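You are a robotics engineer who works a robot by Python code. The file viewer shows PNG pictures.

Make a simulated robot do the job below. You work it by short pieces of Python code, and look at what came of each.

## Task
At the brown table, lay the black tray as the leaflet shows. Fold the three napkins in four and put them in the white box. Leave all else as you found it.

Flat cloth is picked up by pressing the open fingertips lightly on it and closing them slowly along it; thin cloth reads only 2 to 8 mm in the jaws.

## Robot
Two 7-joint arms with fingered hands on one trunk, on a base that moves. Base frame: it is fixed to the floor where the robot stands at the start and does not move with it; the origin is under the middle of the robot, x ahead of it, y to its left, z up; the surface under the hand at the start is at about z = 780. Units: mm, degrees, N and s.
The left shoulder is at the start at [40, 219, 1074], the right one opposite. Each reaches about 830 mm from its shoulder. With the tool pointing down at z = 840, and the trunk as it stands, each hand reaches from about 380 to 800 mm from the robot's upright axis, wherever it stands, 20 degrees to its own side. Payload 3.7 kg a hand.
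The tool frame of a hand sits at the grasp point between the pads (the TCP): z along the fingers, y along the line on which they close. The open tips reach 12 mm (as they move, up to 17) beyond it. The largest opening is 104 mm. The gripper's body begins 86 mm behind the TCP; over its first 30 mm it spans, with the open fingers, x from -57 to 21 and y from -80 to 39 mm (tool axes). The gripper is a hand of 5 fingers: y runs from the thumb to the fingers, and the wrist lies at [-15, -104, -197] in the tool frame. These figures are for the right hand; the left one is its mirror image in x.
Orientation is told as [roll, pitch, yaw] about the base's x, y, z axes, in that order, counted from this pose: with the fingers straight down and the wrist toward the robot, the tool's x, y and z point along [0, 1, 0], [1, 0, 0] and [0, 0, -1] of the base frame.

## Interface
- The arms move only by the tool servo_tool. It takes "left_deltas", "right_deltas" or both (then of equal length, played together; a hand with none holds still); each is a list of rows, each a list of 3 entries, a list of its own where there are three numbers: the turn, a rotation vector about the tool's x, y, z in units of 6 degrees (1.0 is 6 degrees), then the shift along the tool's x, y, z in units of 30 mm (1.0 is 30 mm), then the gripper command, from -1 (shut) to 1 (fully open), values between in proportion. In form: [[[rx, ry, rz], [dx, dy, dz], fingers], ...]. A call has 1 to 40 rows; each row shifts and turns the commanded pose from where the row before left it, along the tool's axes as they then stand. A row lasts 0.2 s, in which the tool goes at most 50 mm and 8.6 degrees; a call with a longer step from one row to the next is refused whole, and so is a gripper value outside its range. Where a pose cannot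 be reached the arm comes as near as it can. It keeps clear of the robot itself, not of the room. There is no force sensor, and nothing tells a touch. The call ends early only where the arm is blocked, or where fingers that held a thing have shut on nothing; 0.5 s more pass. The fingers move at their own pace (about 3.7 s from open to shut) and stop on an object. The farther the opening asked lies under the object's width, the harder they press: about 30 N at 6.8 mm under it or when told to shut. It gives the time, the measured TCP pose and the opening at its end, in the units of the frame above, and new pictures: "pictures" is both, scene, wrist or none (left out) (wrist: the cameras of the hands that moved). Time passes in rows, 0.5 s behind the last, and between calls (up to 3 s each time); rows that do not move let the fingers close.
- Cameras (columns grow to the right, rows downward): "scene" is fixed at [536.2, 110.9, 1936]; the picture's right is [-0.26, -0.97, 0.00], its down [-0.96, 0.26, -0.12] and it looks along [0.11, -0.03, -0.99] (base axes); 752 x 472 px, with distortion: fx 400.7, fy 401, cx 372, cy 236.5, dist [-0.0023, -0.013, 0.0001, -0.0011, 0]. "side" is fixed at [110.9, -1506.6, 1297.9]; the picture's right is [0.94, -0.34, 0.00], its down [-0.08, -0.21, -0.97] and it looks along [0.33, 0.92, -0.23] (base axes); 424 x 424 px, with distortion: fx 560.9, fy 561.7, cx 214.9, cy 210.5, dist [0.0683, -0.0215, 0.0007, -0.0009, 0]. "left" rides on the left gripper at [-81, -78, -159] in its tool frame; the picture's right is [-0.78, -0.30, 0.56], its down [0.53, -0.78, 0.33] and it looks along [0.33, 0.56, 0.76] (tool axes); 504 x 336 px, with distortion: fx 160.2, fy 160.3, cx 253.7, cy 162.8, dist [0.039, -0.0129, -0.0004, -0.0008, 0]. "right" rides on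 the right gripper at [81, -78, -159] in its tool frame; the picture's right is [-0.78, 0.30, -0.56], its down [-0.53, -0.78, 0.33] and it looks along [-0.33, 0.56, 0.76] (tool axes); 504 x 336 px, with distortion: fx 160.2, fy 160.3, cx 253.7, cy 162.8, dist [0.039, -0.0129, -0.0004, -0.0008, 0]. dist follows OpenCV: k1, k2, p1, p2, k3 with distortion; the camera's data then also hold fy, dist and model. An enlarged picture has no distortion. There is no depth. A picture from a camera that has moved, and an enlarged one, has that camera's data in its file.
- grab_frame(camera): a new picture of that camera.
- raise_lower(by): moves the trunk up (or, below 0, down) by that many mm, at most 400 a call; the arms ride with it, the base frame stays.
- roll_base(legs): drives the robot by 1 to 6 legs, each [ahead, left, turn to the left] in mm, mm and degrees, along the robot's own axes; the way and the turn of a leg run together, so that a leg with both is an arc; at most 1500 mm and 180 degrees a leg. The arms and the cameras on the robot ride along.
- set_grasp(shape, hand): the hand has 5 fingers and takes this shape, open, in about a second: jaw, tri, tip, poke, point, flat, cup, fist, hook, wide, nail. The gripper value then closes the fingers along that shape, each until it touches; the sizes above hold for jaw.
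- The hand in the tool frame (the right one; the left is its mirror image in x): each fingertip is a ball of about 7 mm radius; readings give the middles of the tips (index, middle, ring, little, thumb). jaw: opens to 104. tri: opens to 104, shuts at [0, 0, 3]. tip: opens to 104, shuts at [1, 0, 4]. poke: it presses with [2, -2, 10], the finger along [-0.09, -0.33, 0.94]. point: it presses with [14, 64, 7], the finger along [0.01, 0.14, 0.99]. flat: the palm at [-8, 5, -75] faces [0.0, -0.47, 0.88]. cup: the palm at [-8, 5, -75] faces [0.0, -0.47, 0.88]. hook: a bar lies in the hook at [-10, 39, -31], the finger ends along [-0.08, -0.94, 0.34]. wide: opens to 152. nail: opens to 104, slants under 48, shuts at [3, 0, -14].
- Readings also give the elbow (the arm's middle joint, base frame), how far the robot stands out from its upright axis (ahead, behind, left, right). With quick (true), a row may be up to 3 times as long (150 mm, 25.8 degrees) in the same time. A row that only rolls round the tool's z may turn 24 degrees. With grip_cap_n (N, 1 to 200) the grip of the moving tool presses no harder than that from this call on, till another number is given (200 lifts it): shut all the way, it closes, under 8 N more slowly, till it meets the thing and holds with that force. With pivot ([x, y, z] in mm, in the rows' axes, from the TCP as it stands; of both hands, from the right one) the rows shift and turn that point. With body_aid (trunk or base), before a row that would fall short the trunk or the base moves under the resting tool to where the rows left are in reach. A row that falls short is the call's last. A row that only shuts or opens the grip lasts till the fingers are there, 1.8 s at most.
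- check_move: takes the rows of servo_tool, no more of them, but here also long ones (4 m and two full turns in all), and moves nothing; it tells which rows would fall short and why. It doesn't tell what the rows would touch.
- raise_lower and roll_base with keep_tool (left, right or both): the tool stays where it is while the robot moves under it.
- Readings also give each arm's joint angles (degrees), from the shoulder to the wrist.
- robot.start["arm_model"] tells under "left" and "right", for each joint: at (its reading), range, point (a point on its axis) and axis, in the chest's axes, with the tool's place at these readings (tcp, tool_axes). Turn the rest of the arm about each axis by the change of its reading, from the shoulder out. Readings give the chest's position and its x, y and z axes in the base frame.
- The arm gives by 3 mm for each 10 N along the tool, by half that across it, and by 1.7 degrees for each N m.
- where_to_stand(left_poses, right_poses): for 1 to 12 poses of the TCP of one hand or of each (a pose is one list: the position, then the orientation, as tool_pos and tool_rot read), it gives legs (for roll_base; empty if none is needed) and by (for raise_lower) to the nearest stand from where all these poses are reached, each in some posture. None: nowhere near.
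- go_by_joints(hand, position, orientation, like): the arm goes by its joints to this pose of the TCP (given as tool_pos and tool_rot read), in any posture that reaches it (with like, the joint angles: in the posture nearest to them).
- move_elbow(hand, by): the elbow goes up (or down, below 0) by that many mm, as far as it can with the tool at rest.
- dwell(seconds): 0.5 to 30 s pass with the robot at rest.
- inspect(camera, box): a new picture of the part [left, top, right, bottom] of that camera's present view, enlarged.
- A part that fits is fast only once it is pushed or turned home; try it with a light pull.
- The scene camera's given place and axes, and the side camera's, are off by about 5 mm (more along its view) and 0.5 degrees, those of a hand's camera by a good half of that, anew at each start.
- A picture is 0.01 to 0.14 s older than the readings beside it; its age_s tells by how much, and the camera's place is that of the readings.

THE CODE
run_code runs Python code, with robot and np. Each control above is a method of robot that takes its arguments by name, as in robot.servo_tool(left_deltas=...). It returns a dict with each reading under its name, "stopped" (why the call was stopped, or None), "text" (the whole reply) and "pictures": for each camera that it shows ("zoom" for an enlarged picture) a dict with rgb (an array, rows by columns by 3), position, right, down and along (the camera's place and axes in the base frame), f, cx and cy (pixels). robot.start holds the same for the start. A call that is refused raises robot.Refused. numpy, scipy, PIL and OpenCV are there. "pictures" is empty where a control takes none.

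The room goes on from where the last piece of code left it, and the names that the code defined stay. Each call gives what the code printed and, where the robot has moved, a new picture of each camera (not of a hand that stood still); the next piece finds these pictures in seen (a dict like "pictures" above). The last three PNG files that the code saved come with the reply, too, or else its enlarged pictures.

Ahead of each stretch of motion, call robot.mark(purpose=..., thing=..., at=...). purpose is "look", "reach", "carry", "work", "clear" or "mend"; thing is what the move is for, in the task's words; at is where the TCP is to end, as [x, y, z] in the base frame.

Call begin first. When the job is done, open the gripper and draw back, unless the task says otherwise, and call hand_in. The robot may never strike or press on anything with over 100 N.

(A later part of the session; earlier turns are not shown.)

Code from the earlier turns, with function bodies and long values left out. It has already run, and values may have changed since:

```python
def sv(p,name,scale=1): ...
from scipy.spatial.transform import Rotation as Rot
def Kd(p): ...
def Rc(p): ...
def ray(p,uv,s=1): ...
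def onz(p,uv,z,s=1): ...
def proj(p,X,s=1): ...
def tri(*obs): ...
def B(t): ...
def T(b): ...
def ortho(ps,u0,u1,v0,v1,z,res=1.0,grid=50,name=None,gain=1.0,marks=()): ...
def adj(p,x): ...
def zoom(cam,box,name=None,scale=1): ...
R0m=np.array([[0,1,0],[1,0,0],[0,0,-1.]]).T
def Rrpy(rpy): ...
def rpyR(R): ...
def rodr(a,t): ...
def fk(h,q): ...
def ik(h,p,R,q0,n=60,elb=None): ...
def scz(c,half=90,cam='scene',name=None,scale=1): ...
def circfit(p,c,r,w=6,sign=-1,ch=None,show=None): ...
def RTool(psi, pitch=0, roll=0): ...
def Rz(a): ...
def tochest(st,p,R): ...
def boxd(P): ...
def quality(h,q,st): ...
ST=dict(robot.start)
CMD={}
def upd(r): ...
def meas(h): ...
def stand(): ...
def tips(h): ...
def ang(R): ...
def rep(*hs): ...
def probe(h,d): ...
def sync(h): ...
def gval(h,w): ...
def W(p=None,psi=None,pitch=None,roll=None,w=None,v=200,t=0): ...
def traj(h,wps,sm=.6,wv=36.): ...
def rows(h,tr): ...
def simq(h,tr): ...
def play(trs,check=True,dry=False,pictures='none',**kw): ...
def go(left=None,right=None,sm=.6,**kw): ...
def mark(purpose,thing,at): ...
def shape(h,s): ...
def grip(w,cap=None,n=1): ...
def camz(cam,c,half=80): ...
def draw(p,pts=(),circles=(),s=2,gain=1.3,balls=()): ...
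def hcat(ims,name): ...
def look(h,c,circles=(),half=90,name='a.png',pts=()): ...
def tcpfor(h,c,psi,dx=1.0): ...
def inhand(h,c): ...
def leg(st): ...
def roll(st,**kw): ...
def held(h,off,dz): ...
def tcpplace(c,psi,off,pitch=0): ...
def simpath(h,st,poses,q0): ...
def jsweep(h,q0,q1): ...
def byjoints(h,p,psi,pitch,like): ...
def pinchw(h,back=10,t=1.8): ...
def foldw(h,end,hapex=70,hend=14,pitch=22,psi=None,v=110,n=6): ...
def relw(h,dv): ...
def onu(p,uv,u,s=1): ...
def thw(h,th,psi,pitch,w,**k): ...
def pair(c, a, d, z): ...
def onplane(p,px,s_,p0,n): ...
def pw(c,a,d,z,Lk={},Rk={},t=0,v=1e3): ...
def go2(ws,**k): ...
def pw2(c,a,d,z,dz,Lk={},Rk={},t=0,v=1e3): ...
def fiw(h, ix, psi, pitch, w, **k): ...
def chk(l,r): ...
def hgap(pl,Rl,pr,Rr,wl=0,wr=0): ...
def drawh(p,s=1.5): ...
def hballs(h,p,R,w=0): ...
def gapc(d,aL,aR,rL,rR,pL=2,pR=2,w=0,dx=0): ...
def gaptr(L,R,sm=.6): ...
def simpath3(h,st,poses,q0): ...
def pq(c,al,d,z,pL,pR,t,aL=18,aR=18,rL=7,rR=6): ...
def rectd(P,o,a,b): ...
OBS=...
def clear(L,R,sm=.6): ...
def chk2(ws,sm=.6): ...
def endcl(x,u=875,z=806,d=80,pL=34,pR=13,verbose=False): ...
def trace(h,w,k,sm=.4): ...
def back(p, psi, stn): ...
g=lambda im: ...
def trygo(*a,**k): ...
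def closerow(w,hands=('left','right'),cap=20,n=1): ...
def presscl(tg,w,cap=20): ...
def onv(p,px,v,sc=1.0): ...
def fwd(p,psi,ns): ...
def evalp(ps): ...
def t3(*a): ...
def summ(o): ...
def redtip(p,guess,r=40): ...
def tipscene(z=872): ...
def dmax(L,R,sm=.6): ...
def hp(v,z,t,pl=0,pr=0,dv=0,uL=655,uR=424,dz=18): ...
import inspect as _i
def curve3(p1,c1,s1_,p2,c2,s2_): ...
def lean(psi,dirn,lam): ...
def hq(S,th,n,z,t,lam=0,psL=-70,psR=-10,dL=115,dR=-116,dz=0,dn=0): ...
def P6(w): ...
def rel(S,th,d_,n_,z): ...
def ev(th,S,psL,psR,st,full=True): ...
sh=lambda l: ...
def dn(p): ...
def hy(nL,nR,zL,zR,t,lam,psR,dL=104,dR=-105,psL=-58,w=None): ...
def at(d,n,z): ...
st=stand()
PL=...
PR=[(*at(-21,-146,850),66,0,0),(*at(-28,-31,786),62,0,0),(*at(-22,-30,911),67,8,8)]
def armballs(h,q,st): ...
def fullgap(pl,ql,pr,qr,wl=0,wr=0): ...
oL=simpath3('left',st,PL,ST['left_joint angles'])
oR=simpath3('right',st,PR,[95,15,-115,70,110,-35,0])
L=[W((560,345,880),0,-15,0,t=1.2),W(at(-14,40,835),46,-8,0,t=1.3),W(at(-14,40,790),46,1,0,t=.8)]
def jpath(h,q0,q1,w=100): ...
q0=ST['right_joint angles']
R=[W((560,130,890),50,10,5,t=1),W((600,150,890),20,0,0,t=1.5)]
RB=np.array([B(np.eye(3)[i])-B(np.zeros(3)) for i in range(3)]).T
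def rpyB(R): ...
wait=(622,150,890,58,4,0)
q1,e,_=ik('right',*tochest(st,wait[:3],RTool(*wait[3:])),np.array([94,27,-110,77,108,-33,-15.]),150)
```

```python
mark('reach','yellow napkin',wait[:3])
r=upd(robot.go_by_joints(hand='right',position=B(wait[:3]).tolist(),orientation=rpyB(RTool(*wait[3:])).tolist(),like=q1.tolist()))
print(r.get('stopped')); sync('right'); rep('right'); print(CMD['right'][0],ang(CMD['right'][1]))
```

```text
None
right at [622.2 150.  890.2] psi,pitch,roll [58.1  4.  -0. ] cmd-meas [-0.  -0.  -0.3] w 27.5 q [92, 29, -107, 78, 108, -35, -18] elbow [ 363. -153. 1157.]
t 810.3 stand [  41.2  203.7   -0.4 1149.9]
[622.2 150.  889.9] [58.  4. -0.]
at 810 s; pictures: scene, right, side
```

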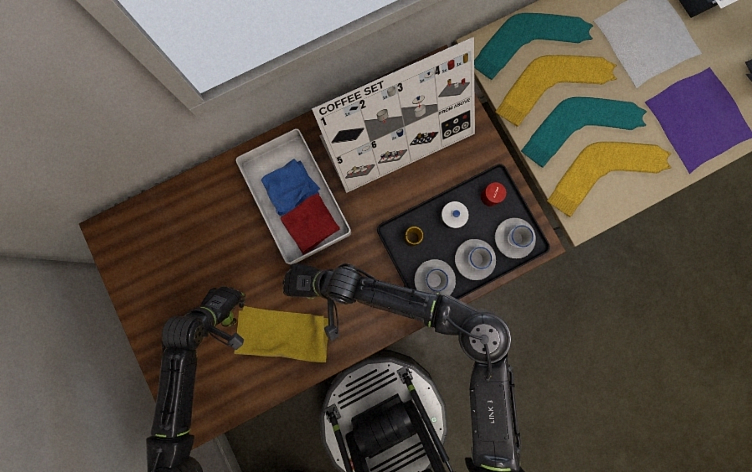

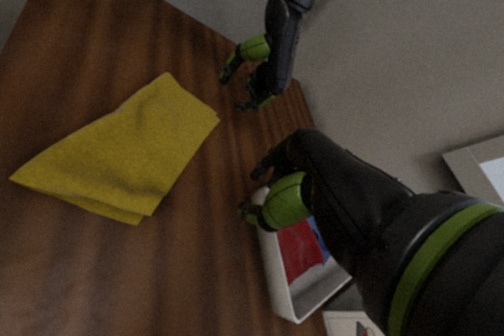

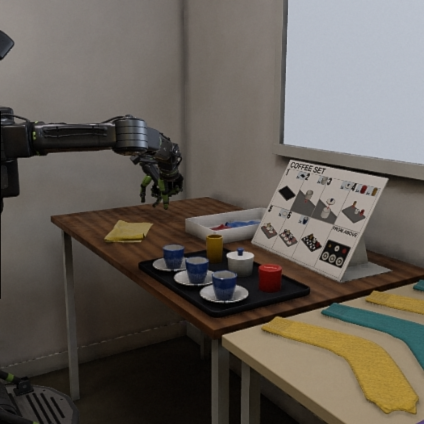

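```python
print(hgap(*meas('left'),*meas('right'),104,104))
mark('reach','yellow napkin',at(-14,39,792))
shape('left','jaw'); shape('right','jaw')
L=[W((565,345,875),0,-14,0,w=80,t=1.3),W(at(-14,39,828),46,-6,0,w=70,t=1.3),W(at(-14,39,807),47,0.9,0,t=.5)]
R=[W(None,w=44,t=2.4)]
g_=gaptr(L,R); print(g_,clear(L,R)); go(left=L,right=R,dry=True)
if g_[1]>20:
    trygo(left=L,right=R); rep()
    tp=tips('left'); print(tp.round(1)); print([dn(x) for x in tp])
    c2=at(-14,20,790); sc=scz(c2,150); s2=scz(c2,90,'side'); b2=camz('right',c2,110); a=camz('left',c2,130)
    hcat([draw(sc,s=1.3,balls=tp),draw(s2,s=1.5,balls=tp)],'a.png'); hcat([draw(a,s=1.8,balls=tp),draw(b2,s=1.8,balls=tp)],'b.png')
```

```text
(np.float64(66.0), (16, 13))
('gap', 58.0, (0, 0), 'row', 14, 'of', 19) {}
left 19 rows; sim (array([  69.,   21.,  -93.,  101.,   39., -107.,  125.]), array([   8.3,  129.8, 1042.9]), np.float64(0.1))
right 19 rows; sim (array([  92.,   28., -107.,   77.,  108.,  -35.,  -18.]), array([  39.8,  149.5, 1154.6]), np.float64(0.0))
every row is in reach
left 
left at [510.4 300.1 807.2] psi,pitch,roll [46.8  0.8  0. ] cmd-meas [ 1.7  0.8 -0.2] w 70.5 q [69, 21, -92, 101, 38, -108, 125] elbow [ 361.  518. 1039.]
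right at [622.3 149.8 890.3] psi,pitch,roll [58.   4.1  0. ] cmd-meas [-0.1  0.2 -0.4] w 44.6 q [92, 29, -107, 77, 108, -35, -18] elbow [ 363. -153. 1156.]
t 816.8 stand [  41.2  203.7   -0.4 1148.4]
[[543.4 327.2 804. ]
 [531.5 337.7 803.9]
 [520.9 350.  808.3]
 [509.8 361.9 820.4]
 [480.3 268.3 803.7]]
[array([25.5, 28.3]), array([27.3, 44.2]), array([31.3, 59.8]), array([34.7, 75.8]), array([-58.9,  46.3])]
at 817 s; pictures: scene, right, left, side, a.png, b.png
```

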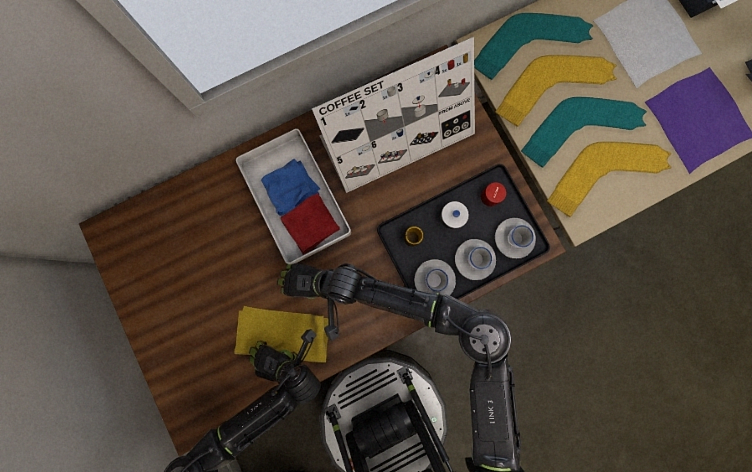

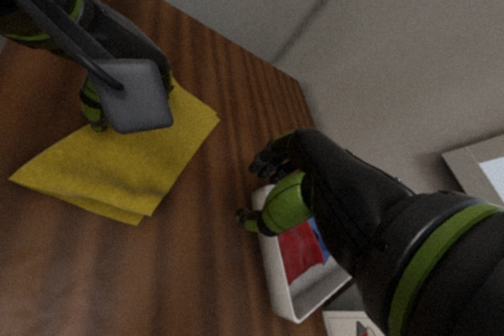

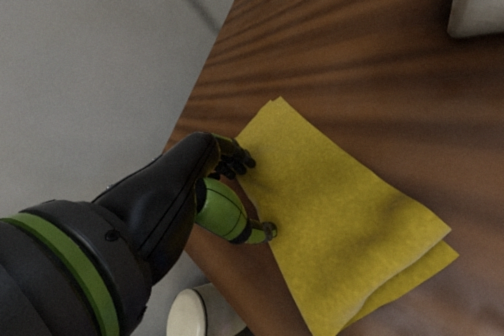

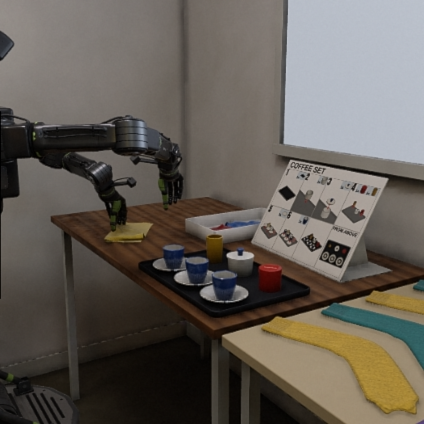

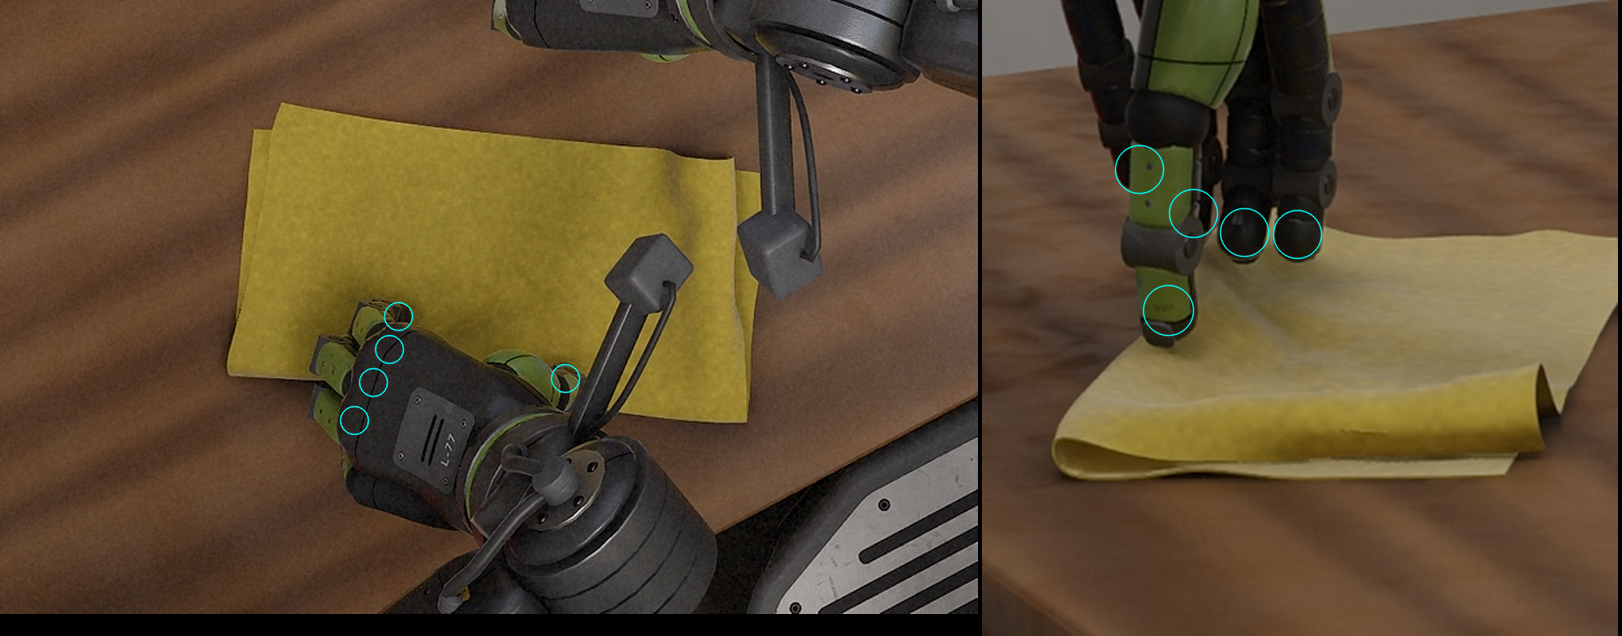

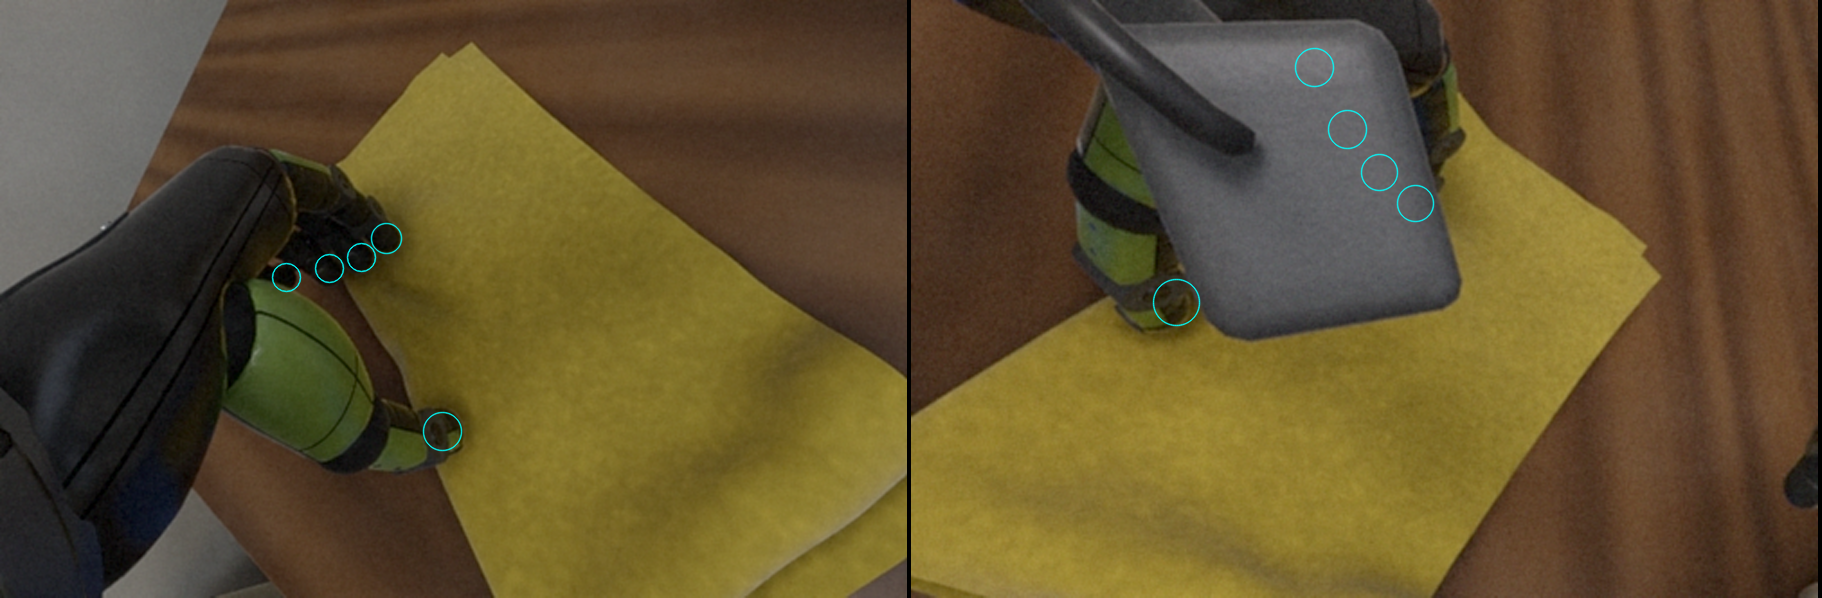

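```python
mark('reach','yellow napkin',at(-14.5,36,790))
trygo(left=[W(at(-14.5,36,802),47,.9,0,t=.3),W(at(-14.5,36,790.5),t=.5)],sm=.3); rep('left'); tp=tips('left'); print(tp.round(1))
s2=scz(at(-14,36,795),60,'side'); a=camz('left',at(-14,36,790),80)
hcat([draw(s2,s=1.5),draw(a,s=1.9)],'a.png')
```

```text
left at [513.4 298.  793.8] psi,pitch,roll [46.8  0.6 -0.1] cmd-meas [ 0.8  0.7 -3.3] w 70.2 q [68, 21, -92, 99, 37, -106, 124] elbow [ 360.  514. 1033.]
t 818.4 stand [  41.2  203.7   -0.4 1148.5]
[[546.4 325.1 790.5]
 [534.5 335.6 790.3]
 [524.  347.9 794.7]
 [512.8 359.8 806.8]
 [482.8 266.9 789.9]]
at 818 s; pictures: scene, left, side, a.png
```

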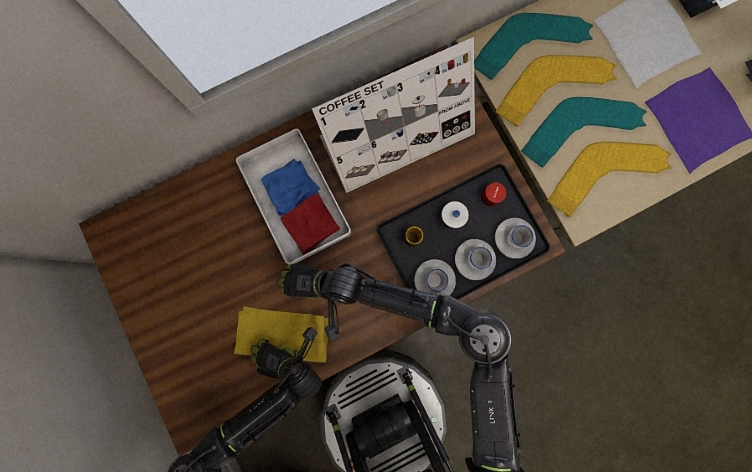

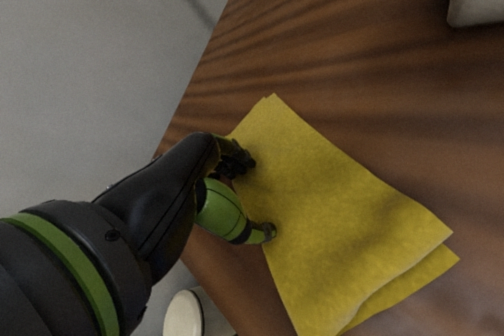

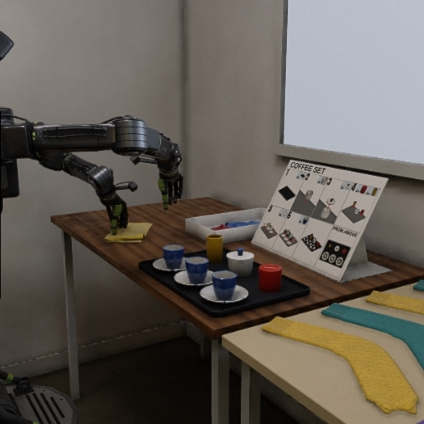

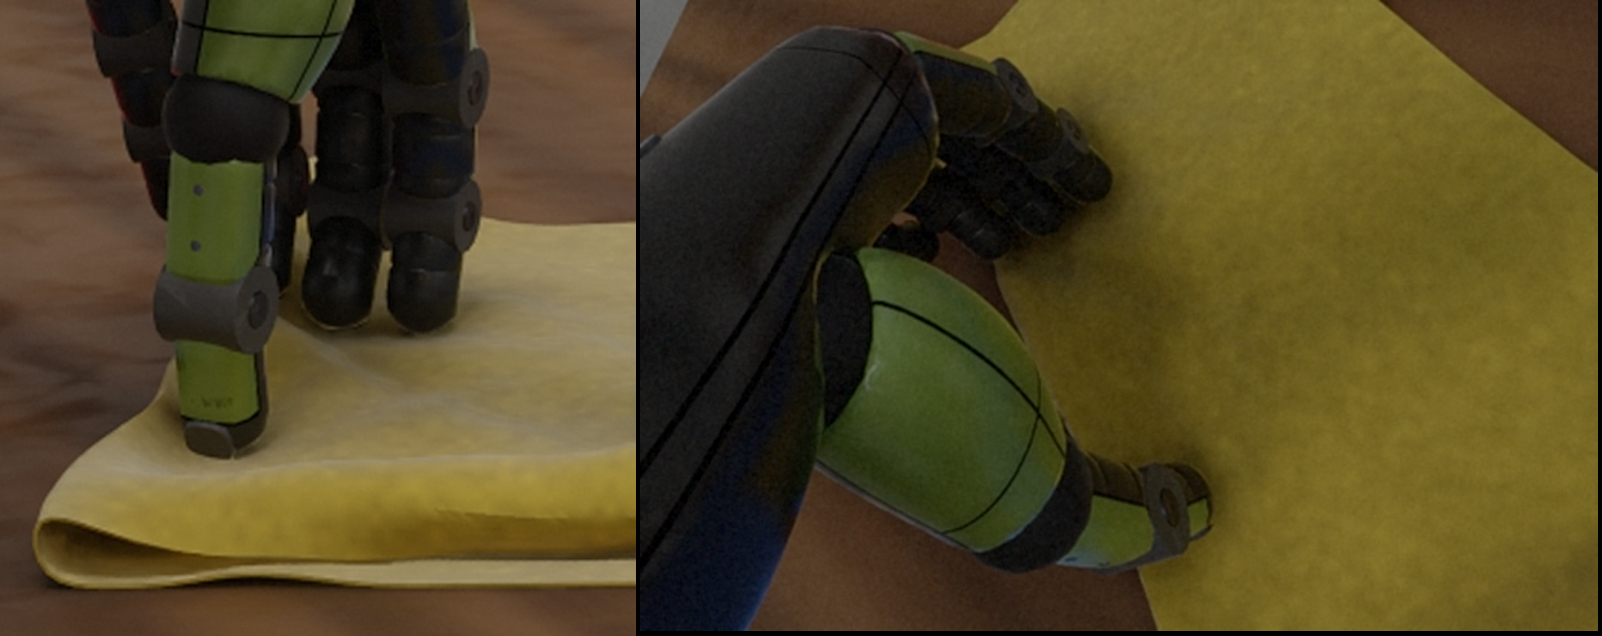

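```python
mark('work','yellow napkin',at(-14.5,36,790))
presscl({'left':(at(-14.5,36,789.3),47,.9,0)},34,cap=22); rep('left')
s2=scz(at(-14,20,795),90,'side'); a=camz('left',at(-14,20,790),130)
presscl({'left':(at(-14.5,36,789.6),47,.9,0)},0,cap=14); rep('left')
s3=scz(at(-14,10,795),90,'side'); a3=camz('left',at(-14,10,790),130); sc=scz(c2,150); b2=camz('right',at(-14,0,790),130)
hcat([draw(a,s=1.8),draw(a3,s=1.8)],'a.png'); hcat([draw(sc,s=1.3),draw(s3,s=1.5)],'b.png')
```

```text
left at [512.9 298.1 791.2] psi,pitch,roll [46.9  0.8  0. ] cmd-meas [ 1.3  0.6 -1.9] w 23.0 q [67, 20, -93, 99, 37, -106, 125] elbow [ 359.  513. 1031.]
t 819.9 stand [  41.3  203.7   -0.3 1148.5]
left at [513.6 297.2 792.6] psi,pitch,roll [46.8  0.9 -0.2] cmd-meas [ 0.6  1.6 -3. ] w 9.2 q [68, 20, -92, 99, 37, -106, 125] elbow [ 359.  513. 1032.]
t 821.4 stand [  41.2  203.7   -0.4 1148.5]
at 821 s; pictures: scene, left, side, a.png, b.png
```

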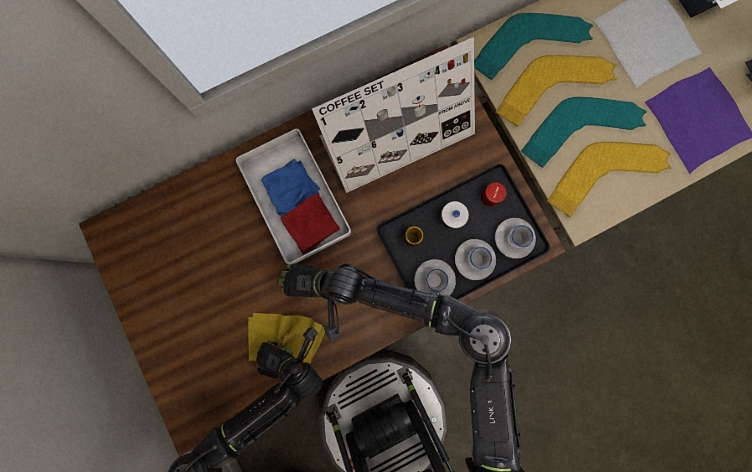

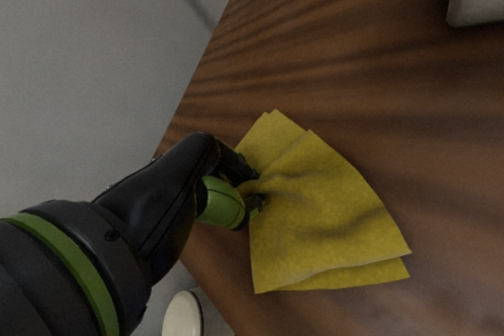

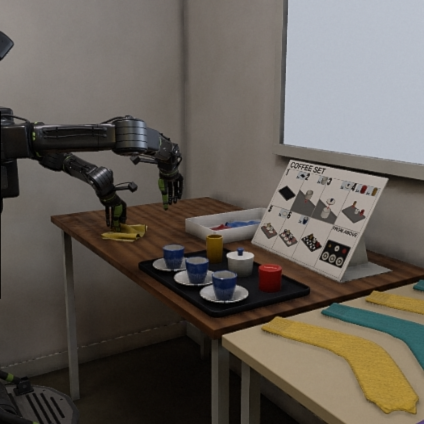

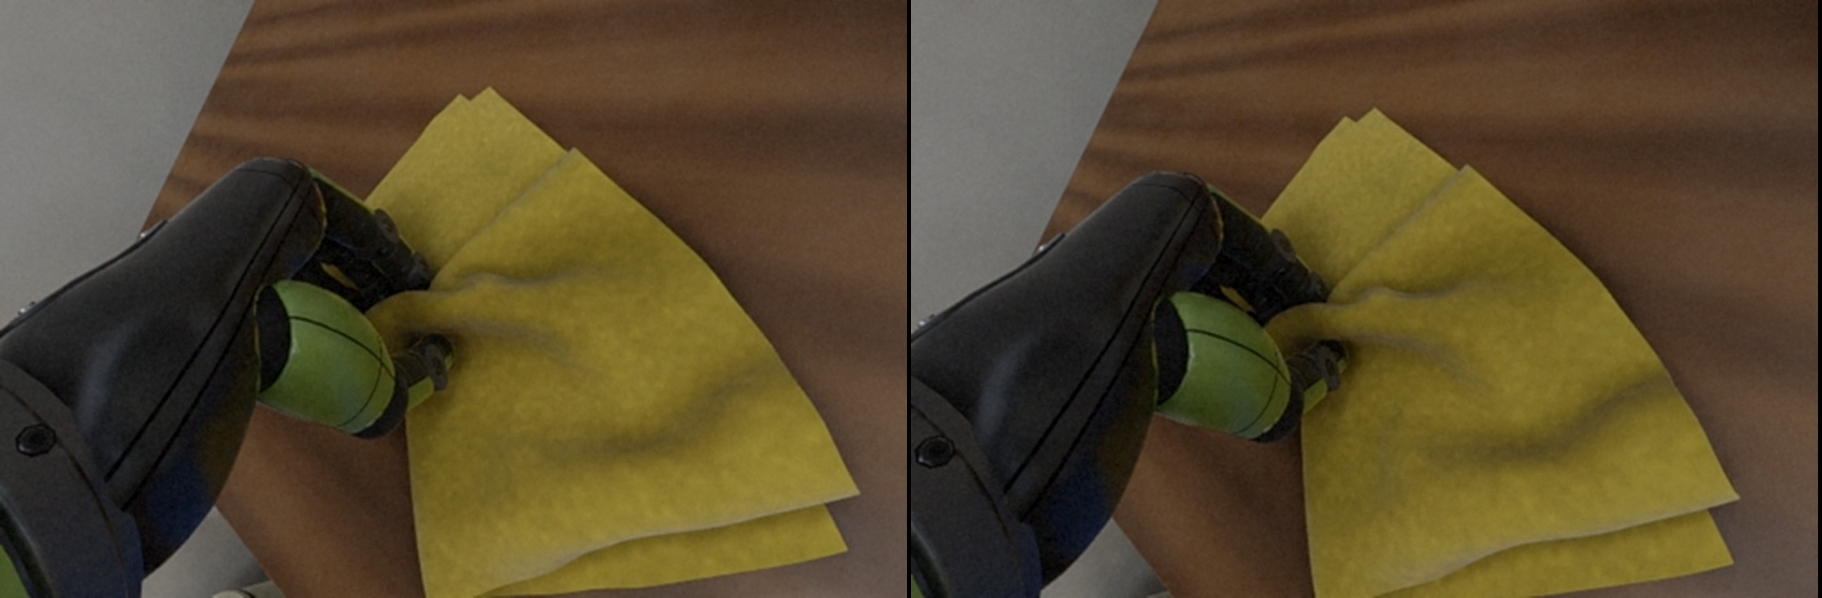

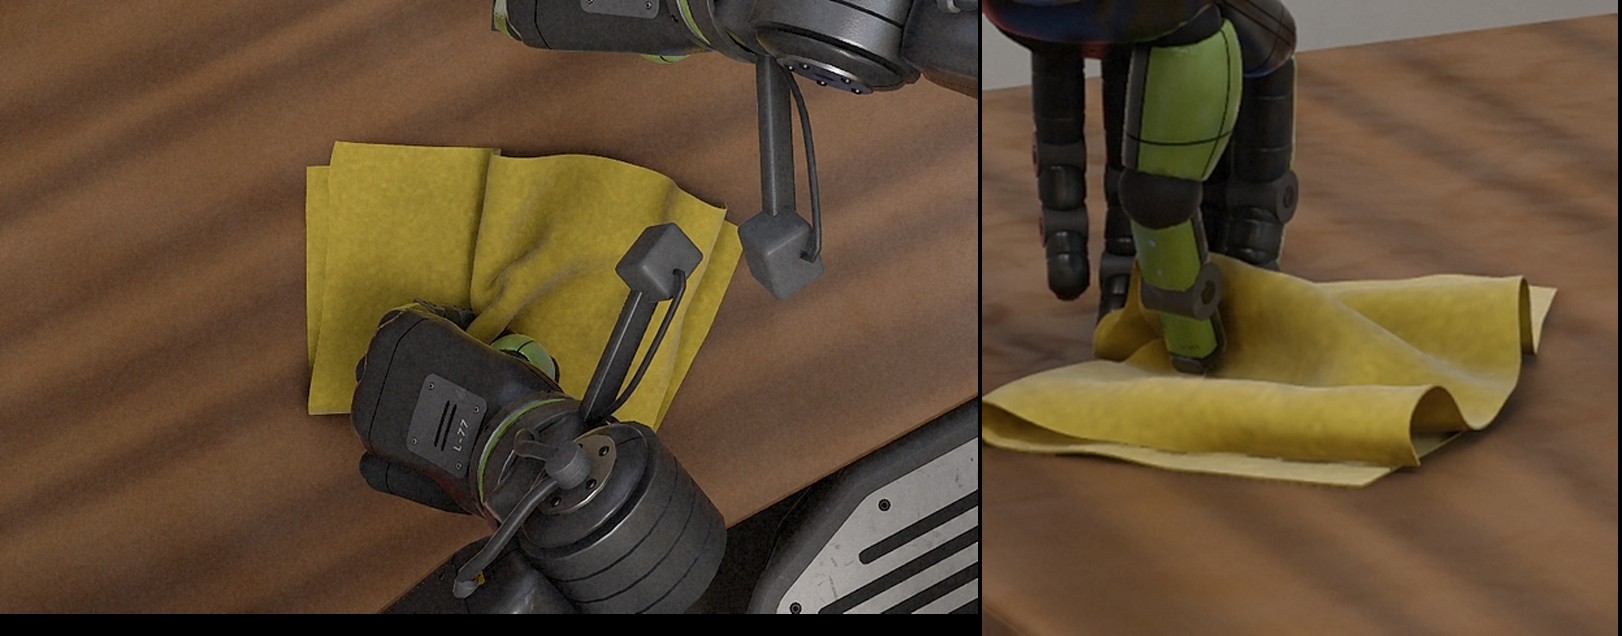

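```python
for nm,px,z in (('upB',(334,141),785),('lowBL',(307,167),782),('pleat',(495,150),805),('pleat2',(482,200),803),('pleat3',(476,260),800),('upR',(727,208),790),('lowA',(742,226),782),('foldL',(309,414),788)):
    print(nm,dn(T(onz(sc,px,z,1.3))))
L=[W(at(-14.5,39,803),39,-23,-12,t=1.0)]
R=[W(None,t=.5),W(at(-27,-40,850),62,2,0,w=50,t=1.1),W(at(-27,-29,822),62,0,0,t=.5)]
g_=gaptr(L,R); print(g_,clear(L,R)); go(left=L,right=R,dry=True)
oL=simpath3('left',st,[P6(L[0])],ST['left_joint angles']); oR=simpath3('right',st,[P6(w) for w in R[1:]]+[(*at(-27,-29,786),62,0,0)],ST['right_joint angles'])
for p,o in zip([P6(w) for w in R[1:]]+[(*at(-27,-29,786),62,0,0)],oR): print(fullgap(P6(L[0]),oL[0][0],p,o[0],9,50),o)
```

```text
upB [ 76.  -47.8]
lowBL [ 88.  -33.2]
pleat [ -8.  -56.1]
pleat2 [ -5.2 -31.4]
pleat3 [-6.3 -2.3]
upR [-122.6  -42. ]
lowA [-130.4  -33.5]
foldL [65.1 82.8]
('gap', 17.1, (0, 52), 'row', 10, 'of', 14) {}
left 14 rows; sim (array([ 64.,  36., -81., 103.,  52., -83., 113.]), array([  10.4,  128.4, 1030.8]), np.float64(0.1))
right 14 rows; sim (array([  91.,   13., -118.,   80.,   94.,  -27.,    4.]), array([  29.4,  126.6, 1147.3]), np.float64(0.3))
every row is in reach
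left 
{'aa': 75, 'aL_hR': 51, 'hL_aR': 19, 'hh': 13} ([93, 16, -116, 81, 97, -27, 1], [31, 131], [388, -90, 1158], 0.0)
{'aa': 56, 'aL_hR': 46, 'hL_aR': 7, 'hh': 22} ([92, 13, -118, 80, 95, -26, 4], [29, 126], [391, -75, 1148], 0.0)
{'aa': 63, 'aL_hR': 48, 'hL_aR': 32, 'hh': 19} ([87, 12, -119, 76, 93, -24, 3], [28, 124], [391, -68, 1125], 0.1)
at 821 s; pictures: scene, side
```

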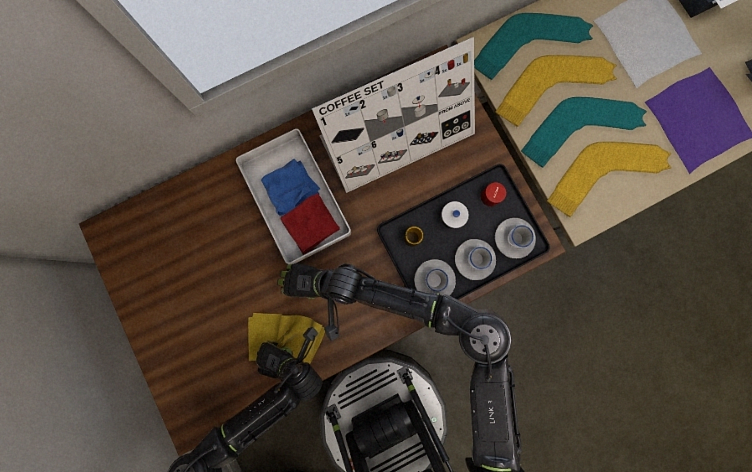

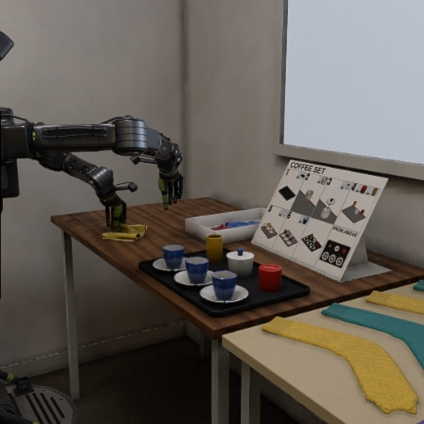

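```python
RP=[(*at(-27,-55,835),63,0,3),(*at(-27,-30,818),62,0,2),(*at(-27,-25,786),62,0,0)]
oR=simpath3('right',st,[wait]+RP,ST['right_joint angles'])[1:]
res=[]
for ps in (31,35,39):
  for pt in (-17,-23,-29):
    for rl in (-12,-17,-22):
        pl=(*at(-14.5,40,806),ps,pt,rl); q=simpath3('left',st,[(*at(-14.5,36,793),47,1,0),pl],ST['left_joint angles'])[-1][0]
        gs=[fullgap(pl,q,p,o[0],9,50) for p,o in zip(RP,oR)]
        Pb,r=hballs('left',np.array(pl[:3])-[0,0,3],RTool(*pl[3:]),9)
        res.append((min(min(g.values()) for g in gs),ps,pt,rl,round(float((Pb[:,2]-r).min())),[(g['hL_aR'],g['hh']) for g in gs]))
for x in sorted(res,reverse=True)[:14]: print(x)
```

```text
(22, 39, -17, -22, 782, [(63, 41), (41, 32), (44, 22)])
(21, 39, -23, -22, 781, [(68, 60), (48, 33), (51, 21)])
(21, 39, -29, -22, 781, [(75, 61), (58, 34), (61, 21)])
(20, 39, -17, -17, 784, [(47, 33), (25, 29), (30, 20)])
(19, 39, -23, -17, 783, [(52, 53), (33, 30), (39, 19)])
(19, 39, -29, -17, 783, [(60, 54), (44, 31), (49, 19)])
(19, 35, -17, -22, 782, [(65, 42), (42, 29), (45, 19)])
(19, 35, -23, -22, 781, [(68, 58), (48, 30), (51, 19)])
(18, 35, -29, -22, 781, [(74, 59), (56, 31), (60, 18)])
(17, 35, -17, -17, 784, [(49, 32), (26, 26), (31, 17)])
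(17, 31, -17, -22, 782, [(67, 42), (44, 26), (46, 17)])
(16, 39, -23, -12, 785, [(36, 39), (18, 26), (26, 16)])
(16, 39, -29, -12, 784, [(45, 40), (30, 26), (38, 16)])
(16, 35, -23, -17, 783, [(52, 51), (32, 26), (38, 16)])
at 821 s; pictures: none, as the robot has not moved
```

```python
L=[W(at(-14.5,40,806.5),39,-22,-17,t=1.0)]
R=[W(None,t=.4),W(at(-27,-60,838),63,0,3,w=50,t=1.0),W(at(-27,-28,822),62,0,2,t=.5)]
g_=gaptr(L,R); print(g_,clear(L,R)); go(left=L,right=R,dry=True)
mark('reach','yellow napkin',at(-27,-25,786))
if g_[1]>=20:
    trygo(left=L,right=R); rep()
    tp=tips('right'); print(tp.round(1)); print([dn(x) for x in tp])
    c3=at(-20,-15,790); sc=scz(c3,130); s2=scz(c3,80,'side'); b2=camz('right',c3,130); a=camz('left',c3,130)
    hcat([draw(sc,s=1.3,balls=tp),draw(s2,s=1.5,balls=tp)],'a.png'); hcat([draw(a,s=1.8,balls=tp),draw(b2,s=1.8,balls=tp)],'b.png')
```

```text
('gap', 28.4, (15, 13), 'row', 12, 'of', 13) {}
left 13 rows; sim (array([ 63.,  39., -81., 107.,  48., -80., 117.]), array([  10.5,  128.5, 1030.8]), np.float64(0.1))
right 13 rows; sim (array([  90.,   14., -116.,   78.,   98.,  -28.,   -1.]), array([  30.9,  127.2, 1134.6]), np.float64(0.3))
every row is in reach
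left 
left at [509.6 301.3 807. ] psi,pitch,roll [ 39.1 -22.1 -16.9] cmd-meas [ 1.3 -0.3 -0.5] w 0.3 q [63, 38, -81, 107, 48, -80, 117] elbow [ 312.  603. 1034.]
right at [558.9 252.7 822.2] psi,pitch,roll [62.3 -0.1  2.1] cmd-meas [ 0.5 -0.9 -0.2] w 48.6 q [90, 14, -115, 78, 98, -28, -1] elbow [ 388.  -79. 1141.]
t 824.5 stand [  41.2  203.7   -0.4 1148.8]
[[568.6 284.1 818.7]
 [583.6 275.9 817.8]
 [597.2 268.5 821.7]
 [613.9 262.6 833. ]
 [544.1 225.3 819.8]]
[array([  4.7, -17. ]), array([  6.5, -34. ]), array([  8.3, -49.3]), array([ 13.1, -66.5]), array([-57.5, -30.6])]
at 824 s; pictures: scene, right, left, side, a.png, b.png
```

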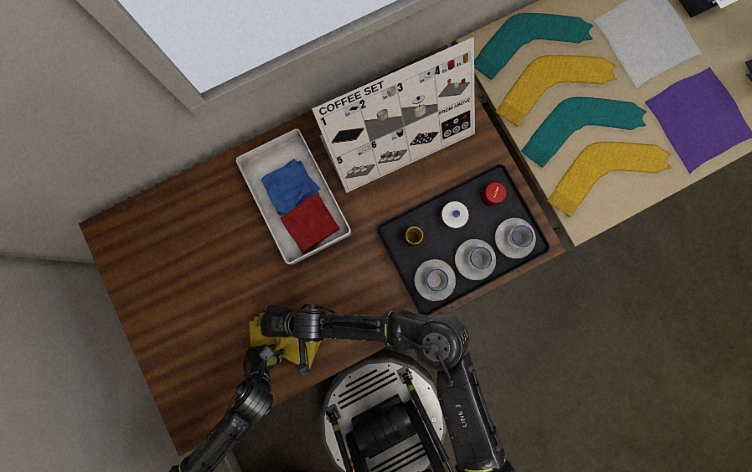

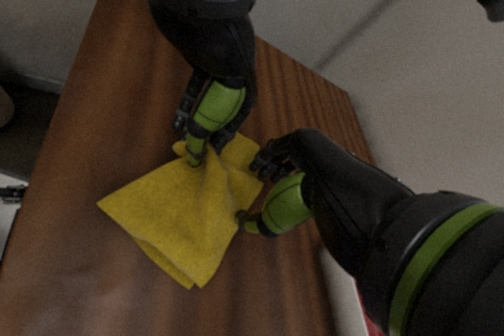

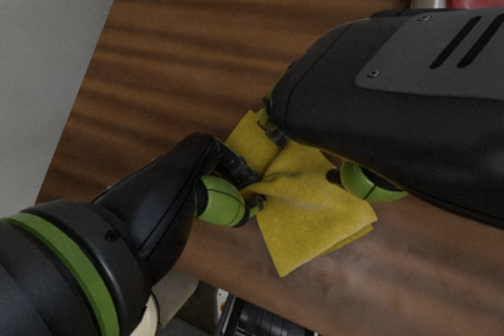

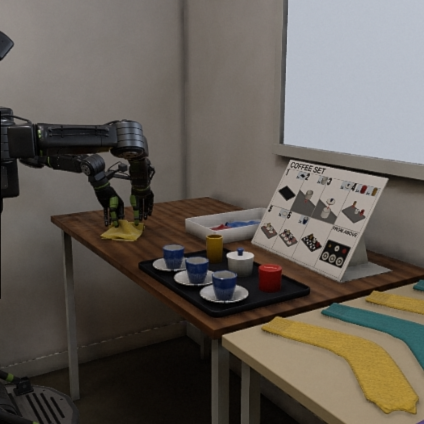

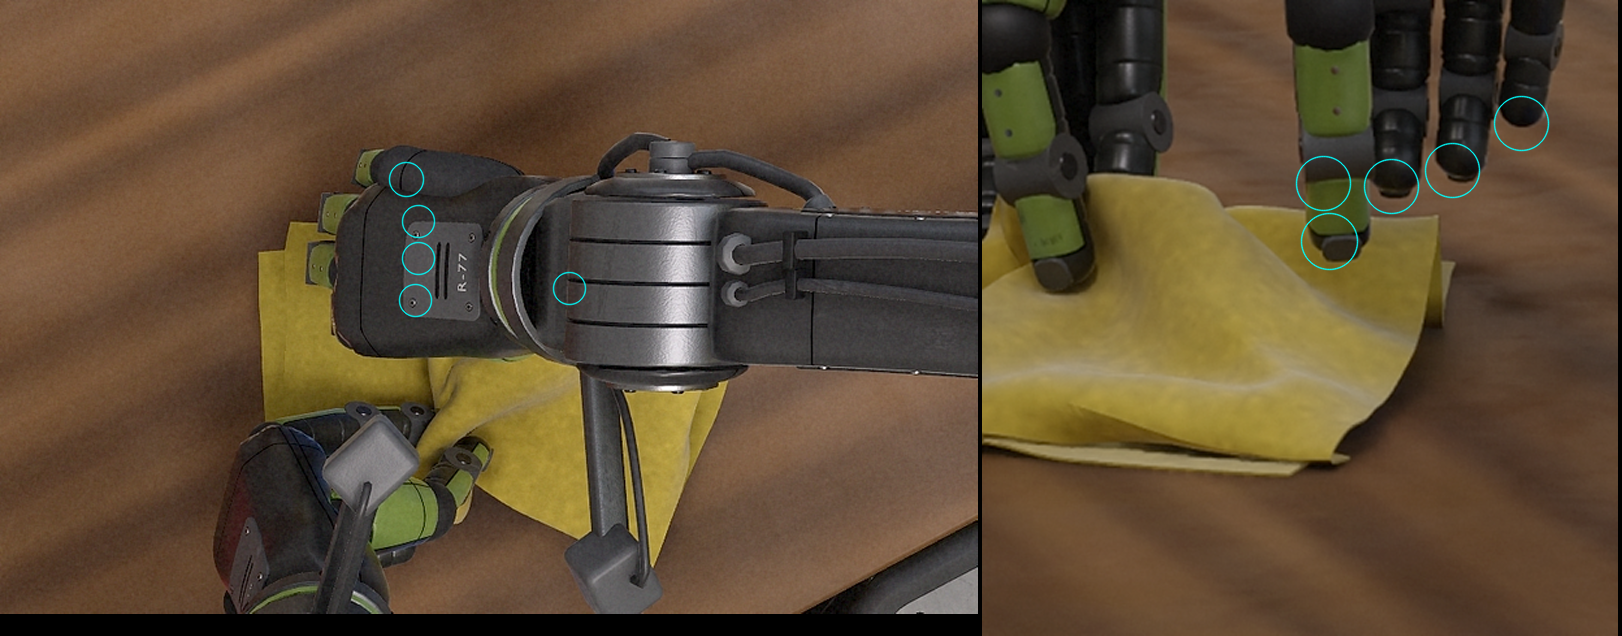

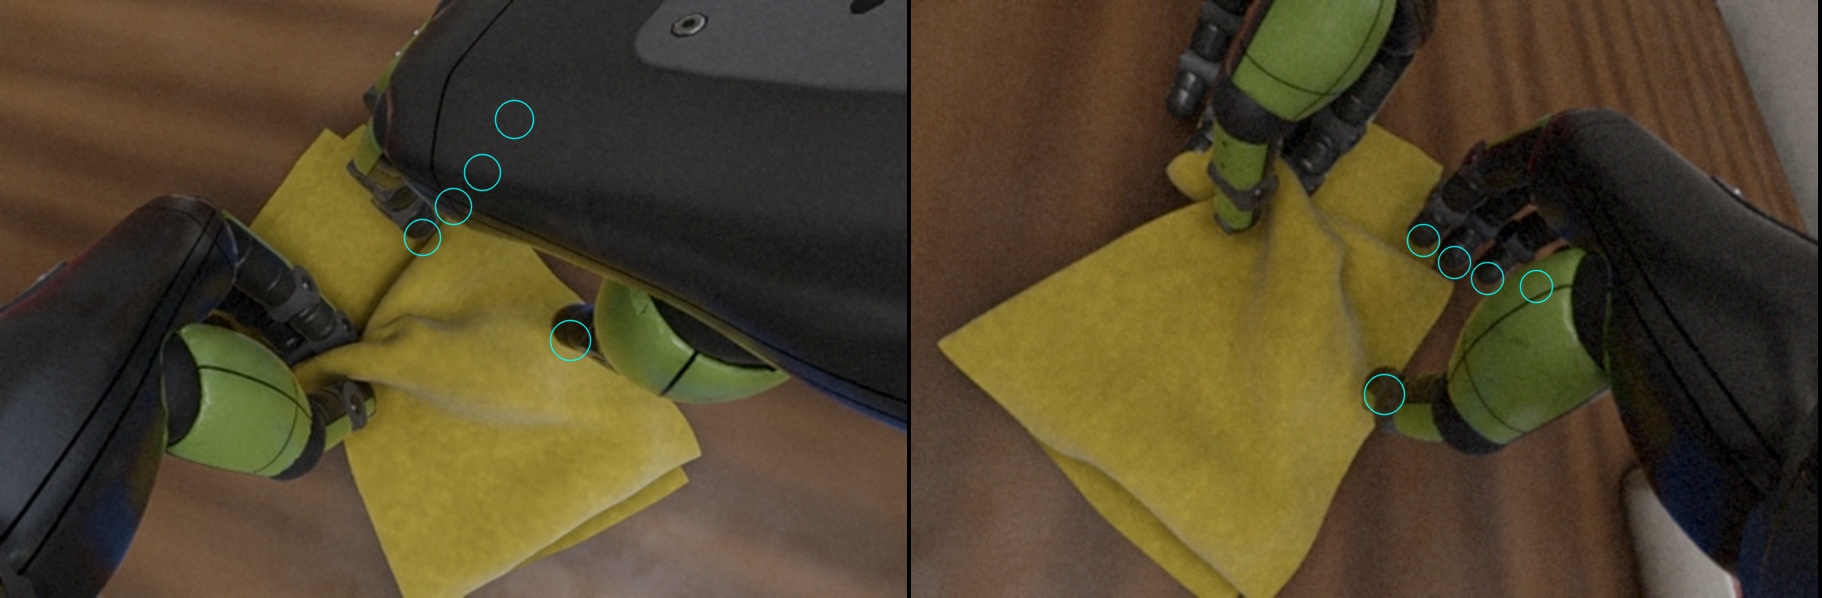

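```python
bb=camz('right',at(-35,-15,790),105)
for nm,px,z in (('pleat end',(1453-911,288),803),('pleat mid',(1370-911,240),802),('edge',(1410-911,362),790),('edge2',(1372-911,428),784),('edge3',(1325-911,510),790),('far corner',(1442-911,165),783),('foldR',(938-911,344),785)):
    print(nm,dn(T(onz(b2,px,z,1.8))))
for nm,px,z in (('upB',(291,223),785),('lowBL',(259,253),782)): print(nm,dn(T(onz(sc,px,z,1.3))))
for nm,px,z in (('upR',(700,455),790),('lowA',(688,482),782),('lowBL',(326,129),782),('edge',(535,248),790),('edge2',(670,395),790)): print('L',nm,dn(T(onz(a,px,z,1.8))))
pts=[at(6,-14,785),at(8,-31,785),at(-57,-27,785)]
hcat([draw(bb,pts,s=2.2,gain=1.5),draw(a,pts,s=1.4)],'a.png')
```

```text
pleat end [  5.6 -45. ]
pleat mid [-0.8 -1. ]
edge [-29.6 -47.1]
edge2 [-59.6 -47. ]
edge3 [-93.5 -41.9]
far corner [ 77.7 -16.9]
foldR [-107.7   86.8]
upB [ 70.3 -37.5]
lowBL [ 82.6 -22.9]
L upR [-122.8  -43.6]
L lowA [-131.   -35.2]
L lowBL [ 84.7 -24. ]
L edge [-24.5 -53.7]
L edge2 [-100.5  -51.3]
at 824 s; pictures: a.png
```

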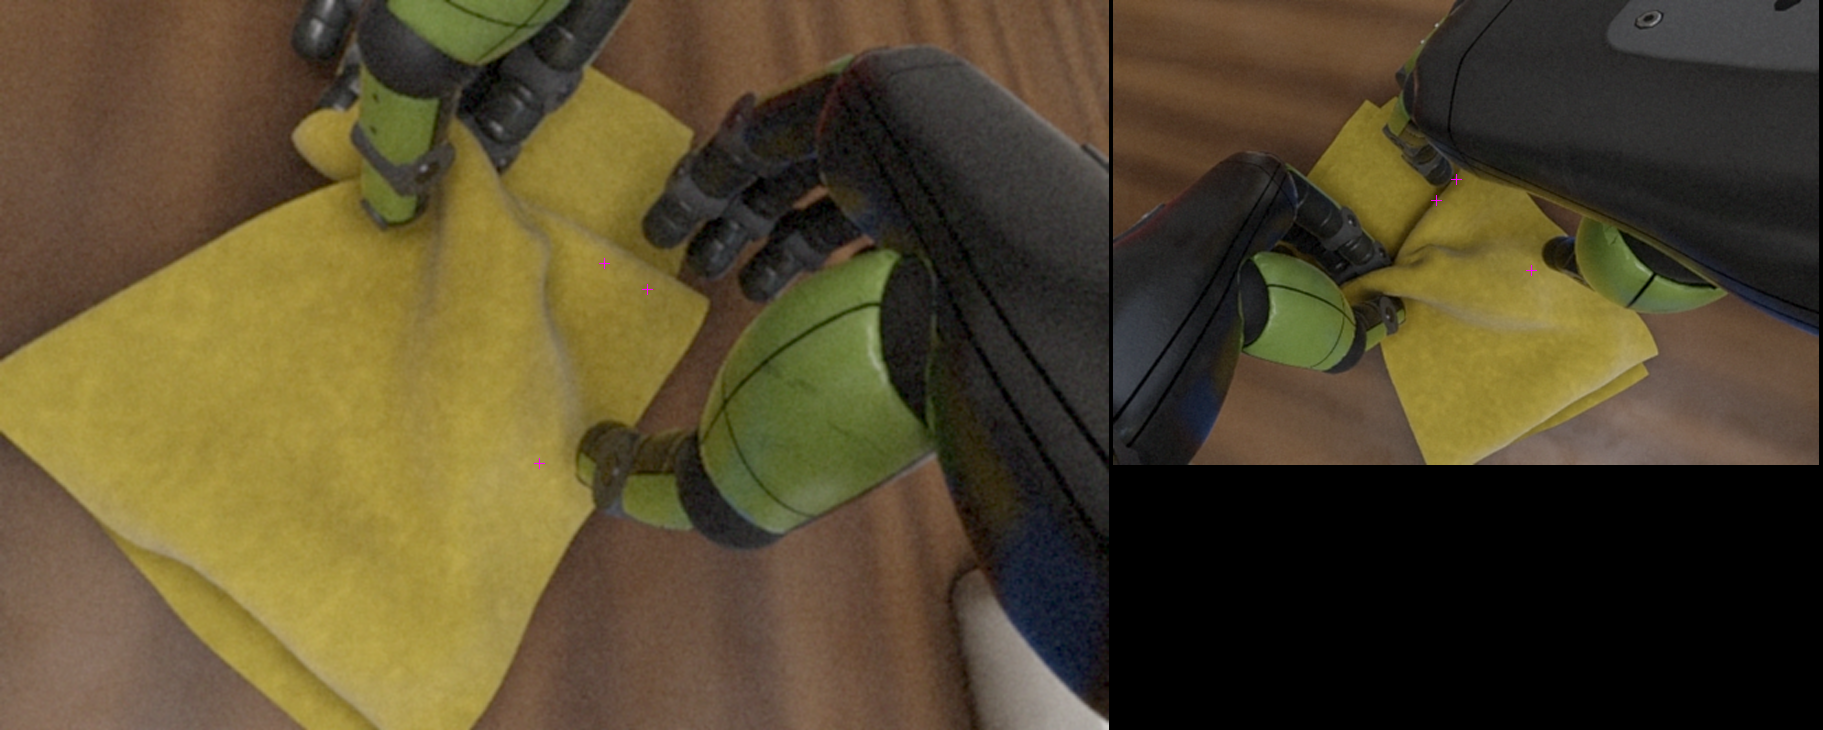

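```python
R=[W(at(-18,-23,812),62,0,1,w=42,t=.5),W(at(-20,-22,802),62,0,0,t=.3),W(at(-34,-22,791),t=.6),W(at(-35,-22,786.5),t=.3)]
g_=gaptr(None,R,.3); print(g_); go(right=R,sm=.3,dry=True)
pl=(*at(-14.5,40,806.5),39,-22,-17)
for w_ in R: 
    p=(*w_['p'],62,0,0); print(fullgap(pl,ST['left_joint angles'],p,simpath3('right',st,[p],ST['right_joint angles'])[0][0],0,42))
if g_[1]>=14:
    mark('reach','yellow napkin',at(-35,-22,786.5))
    trygo(right=R,sm=.3); rep()
    tp=tips('right'); print([dn(x) for x in tp])
    sc=scz(c3,130); s2=scz(c3,80,'side'); b2=camz('right',at(-35,-5,790),140); a=camz('left',c3,130)
    hcat([draw(sc,s=1.3),draw(s2,s=1.5)],'a.png'); hcat([draw(a,s=1.8),draw(b2,s=1.8)],'b.png')
```

```text
('gap', 17.0, (13, 13), 'row', 5, 'of', 10)
right 10 rows; sim (array([  89.,   13., -121.,   79.,   89.,  -22.,    8.]), array([  26.2,  123.3, 1131.7]), np.float64(0.2))
every row is in reach
right 
{'aa': 60, 'aL_hR': 40, 'hL_aR': 21, 'hh': 20}
{'aa': 62, 'aL_hR': 41, 'hL_aR': 29, 'hh': 17}
{'aa': 72, 'aL_hR': 54, 'hL_aR': 46, 'hh': 18}
{'aa': 76, 'aL_hR': 55, 'hL_aR': 47, 'hh': 18}
left at [509.4 301.3 807.1] psi,pitch,roll [ 39.1 -22.  -16.9] cmd-meas [ 1.5 -0.2 -0.6] w 0.3 q [64, 39, -82, 107, 49, -80, 118] elbow [ 313.  602. 1036.]
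right at [549.7 250.8 788.8] psi,pitch,roll [61.9  0.2  0.2] cmd-meas [ 0.2 -2.1 -2.3] w 42.4 q [88, 14, -118, 80, 88, -24, 8] elbow [ 388.  -77. 1125.]
t 826.7 stand [  41.2  203.7   -0.4 1148.3]
[array([ -6. , -11.9]), array([ -4.3, -28.5]), array([ -1.9, -44. ]), array([  2.2, -60. ]), array([-62.4, -23.9])]
at 827 s; pictures: scene, right, side, a.png, b.png
```

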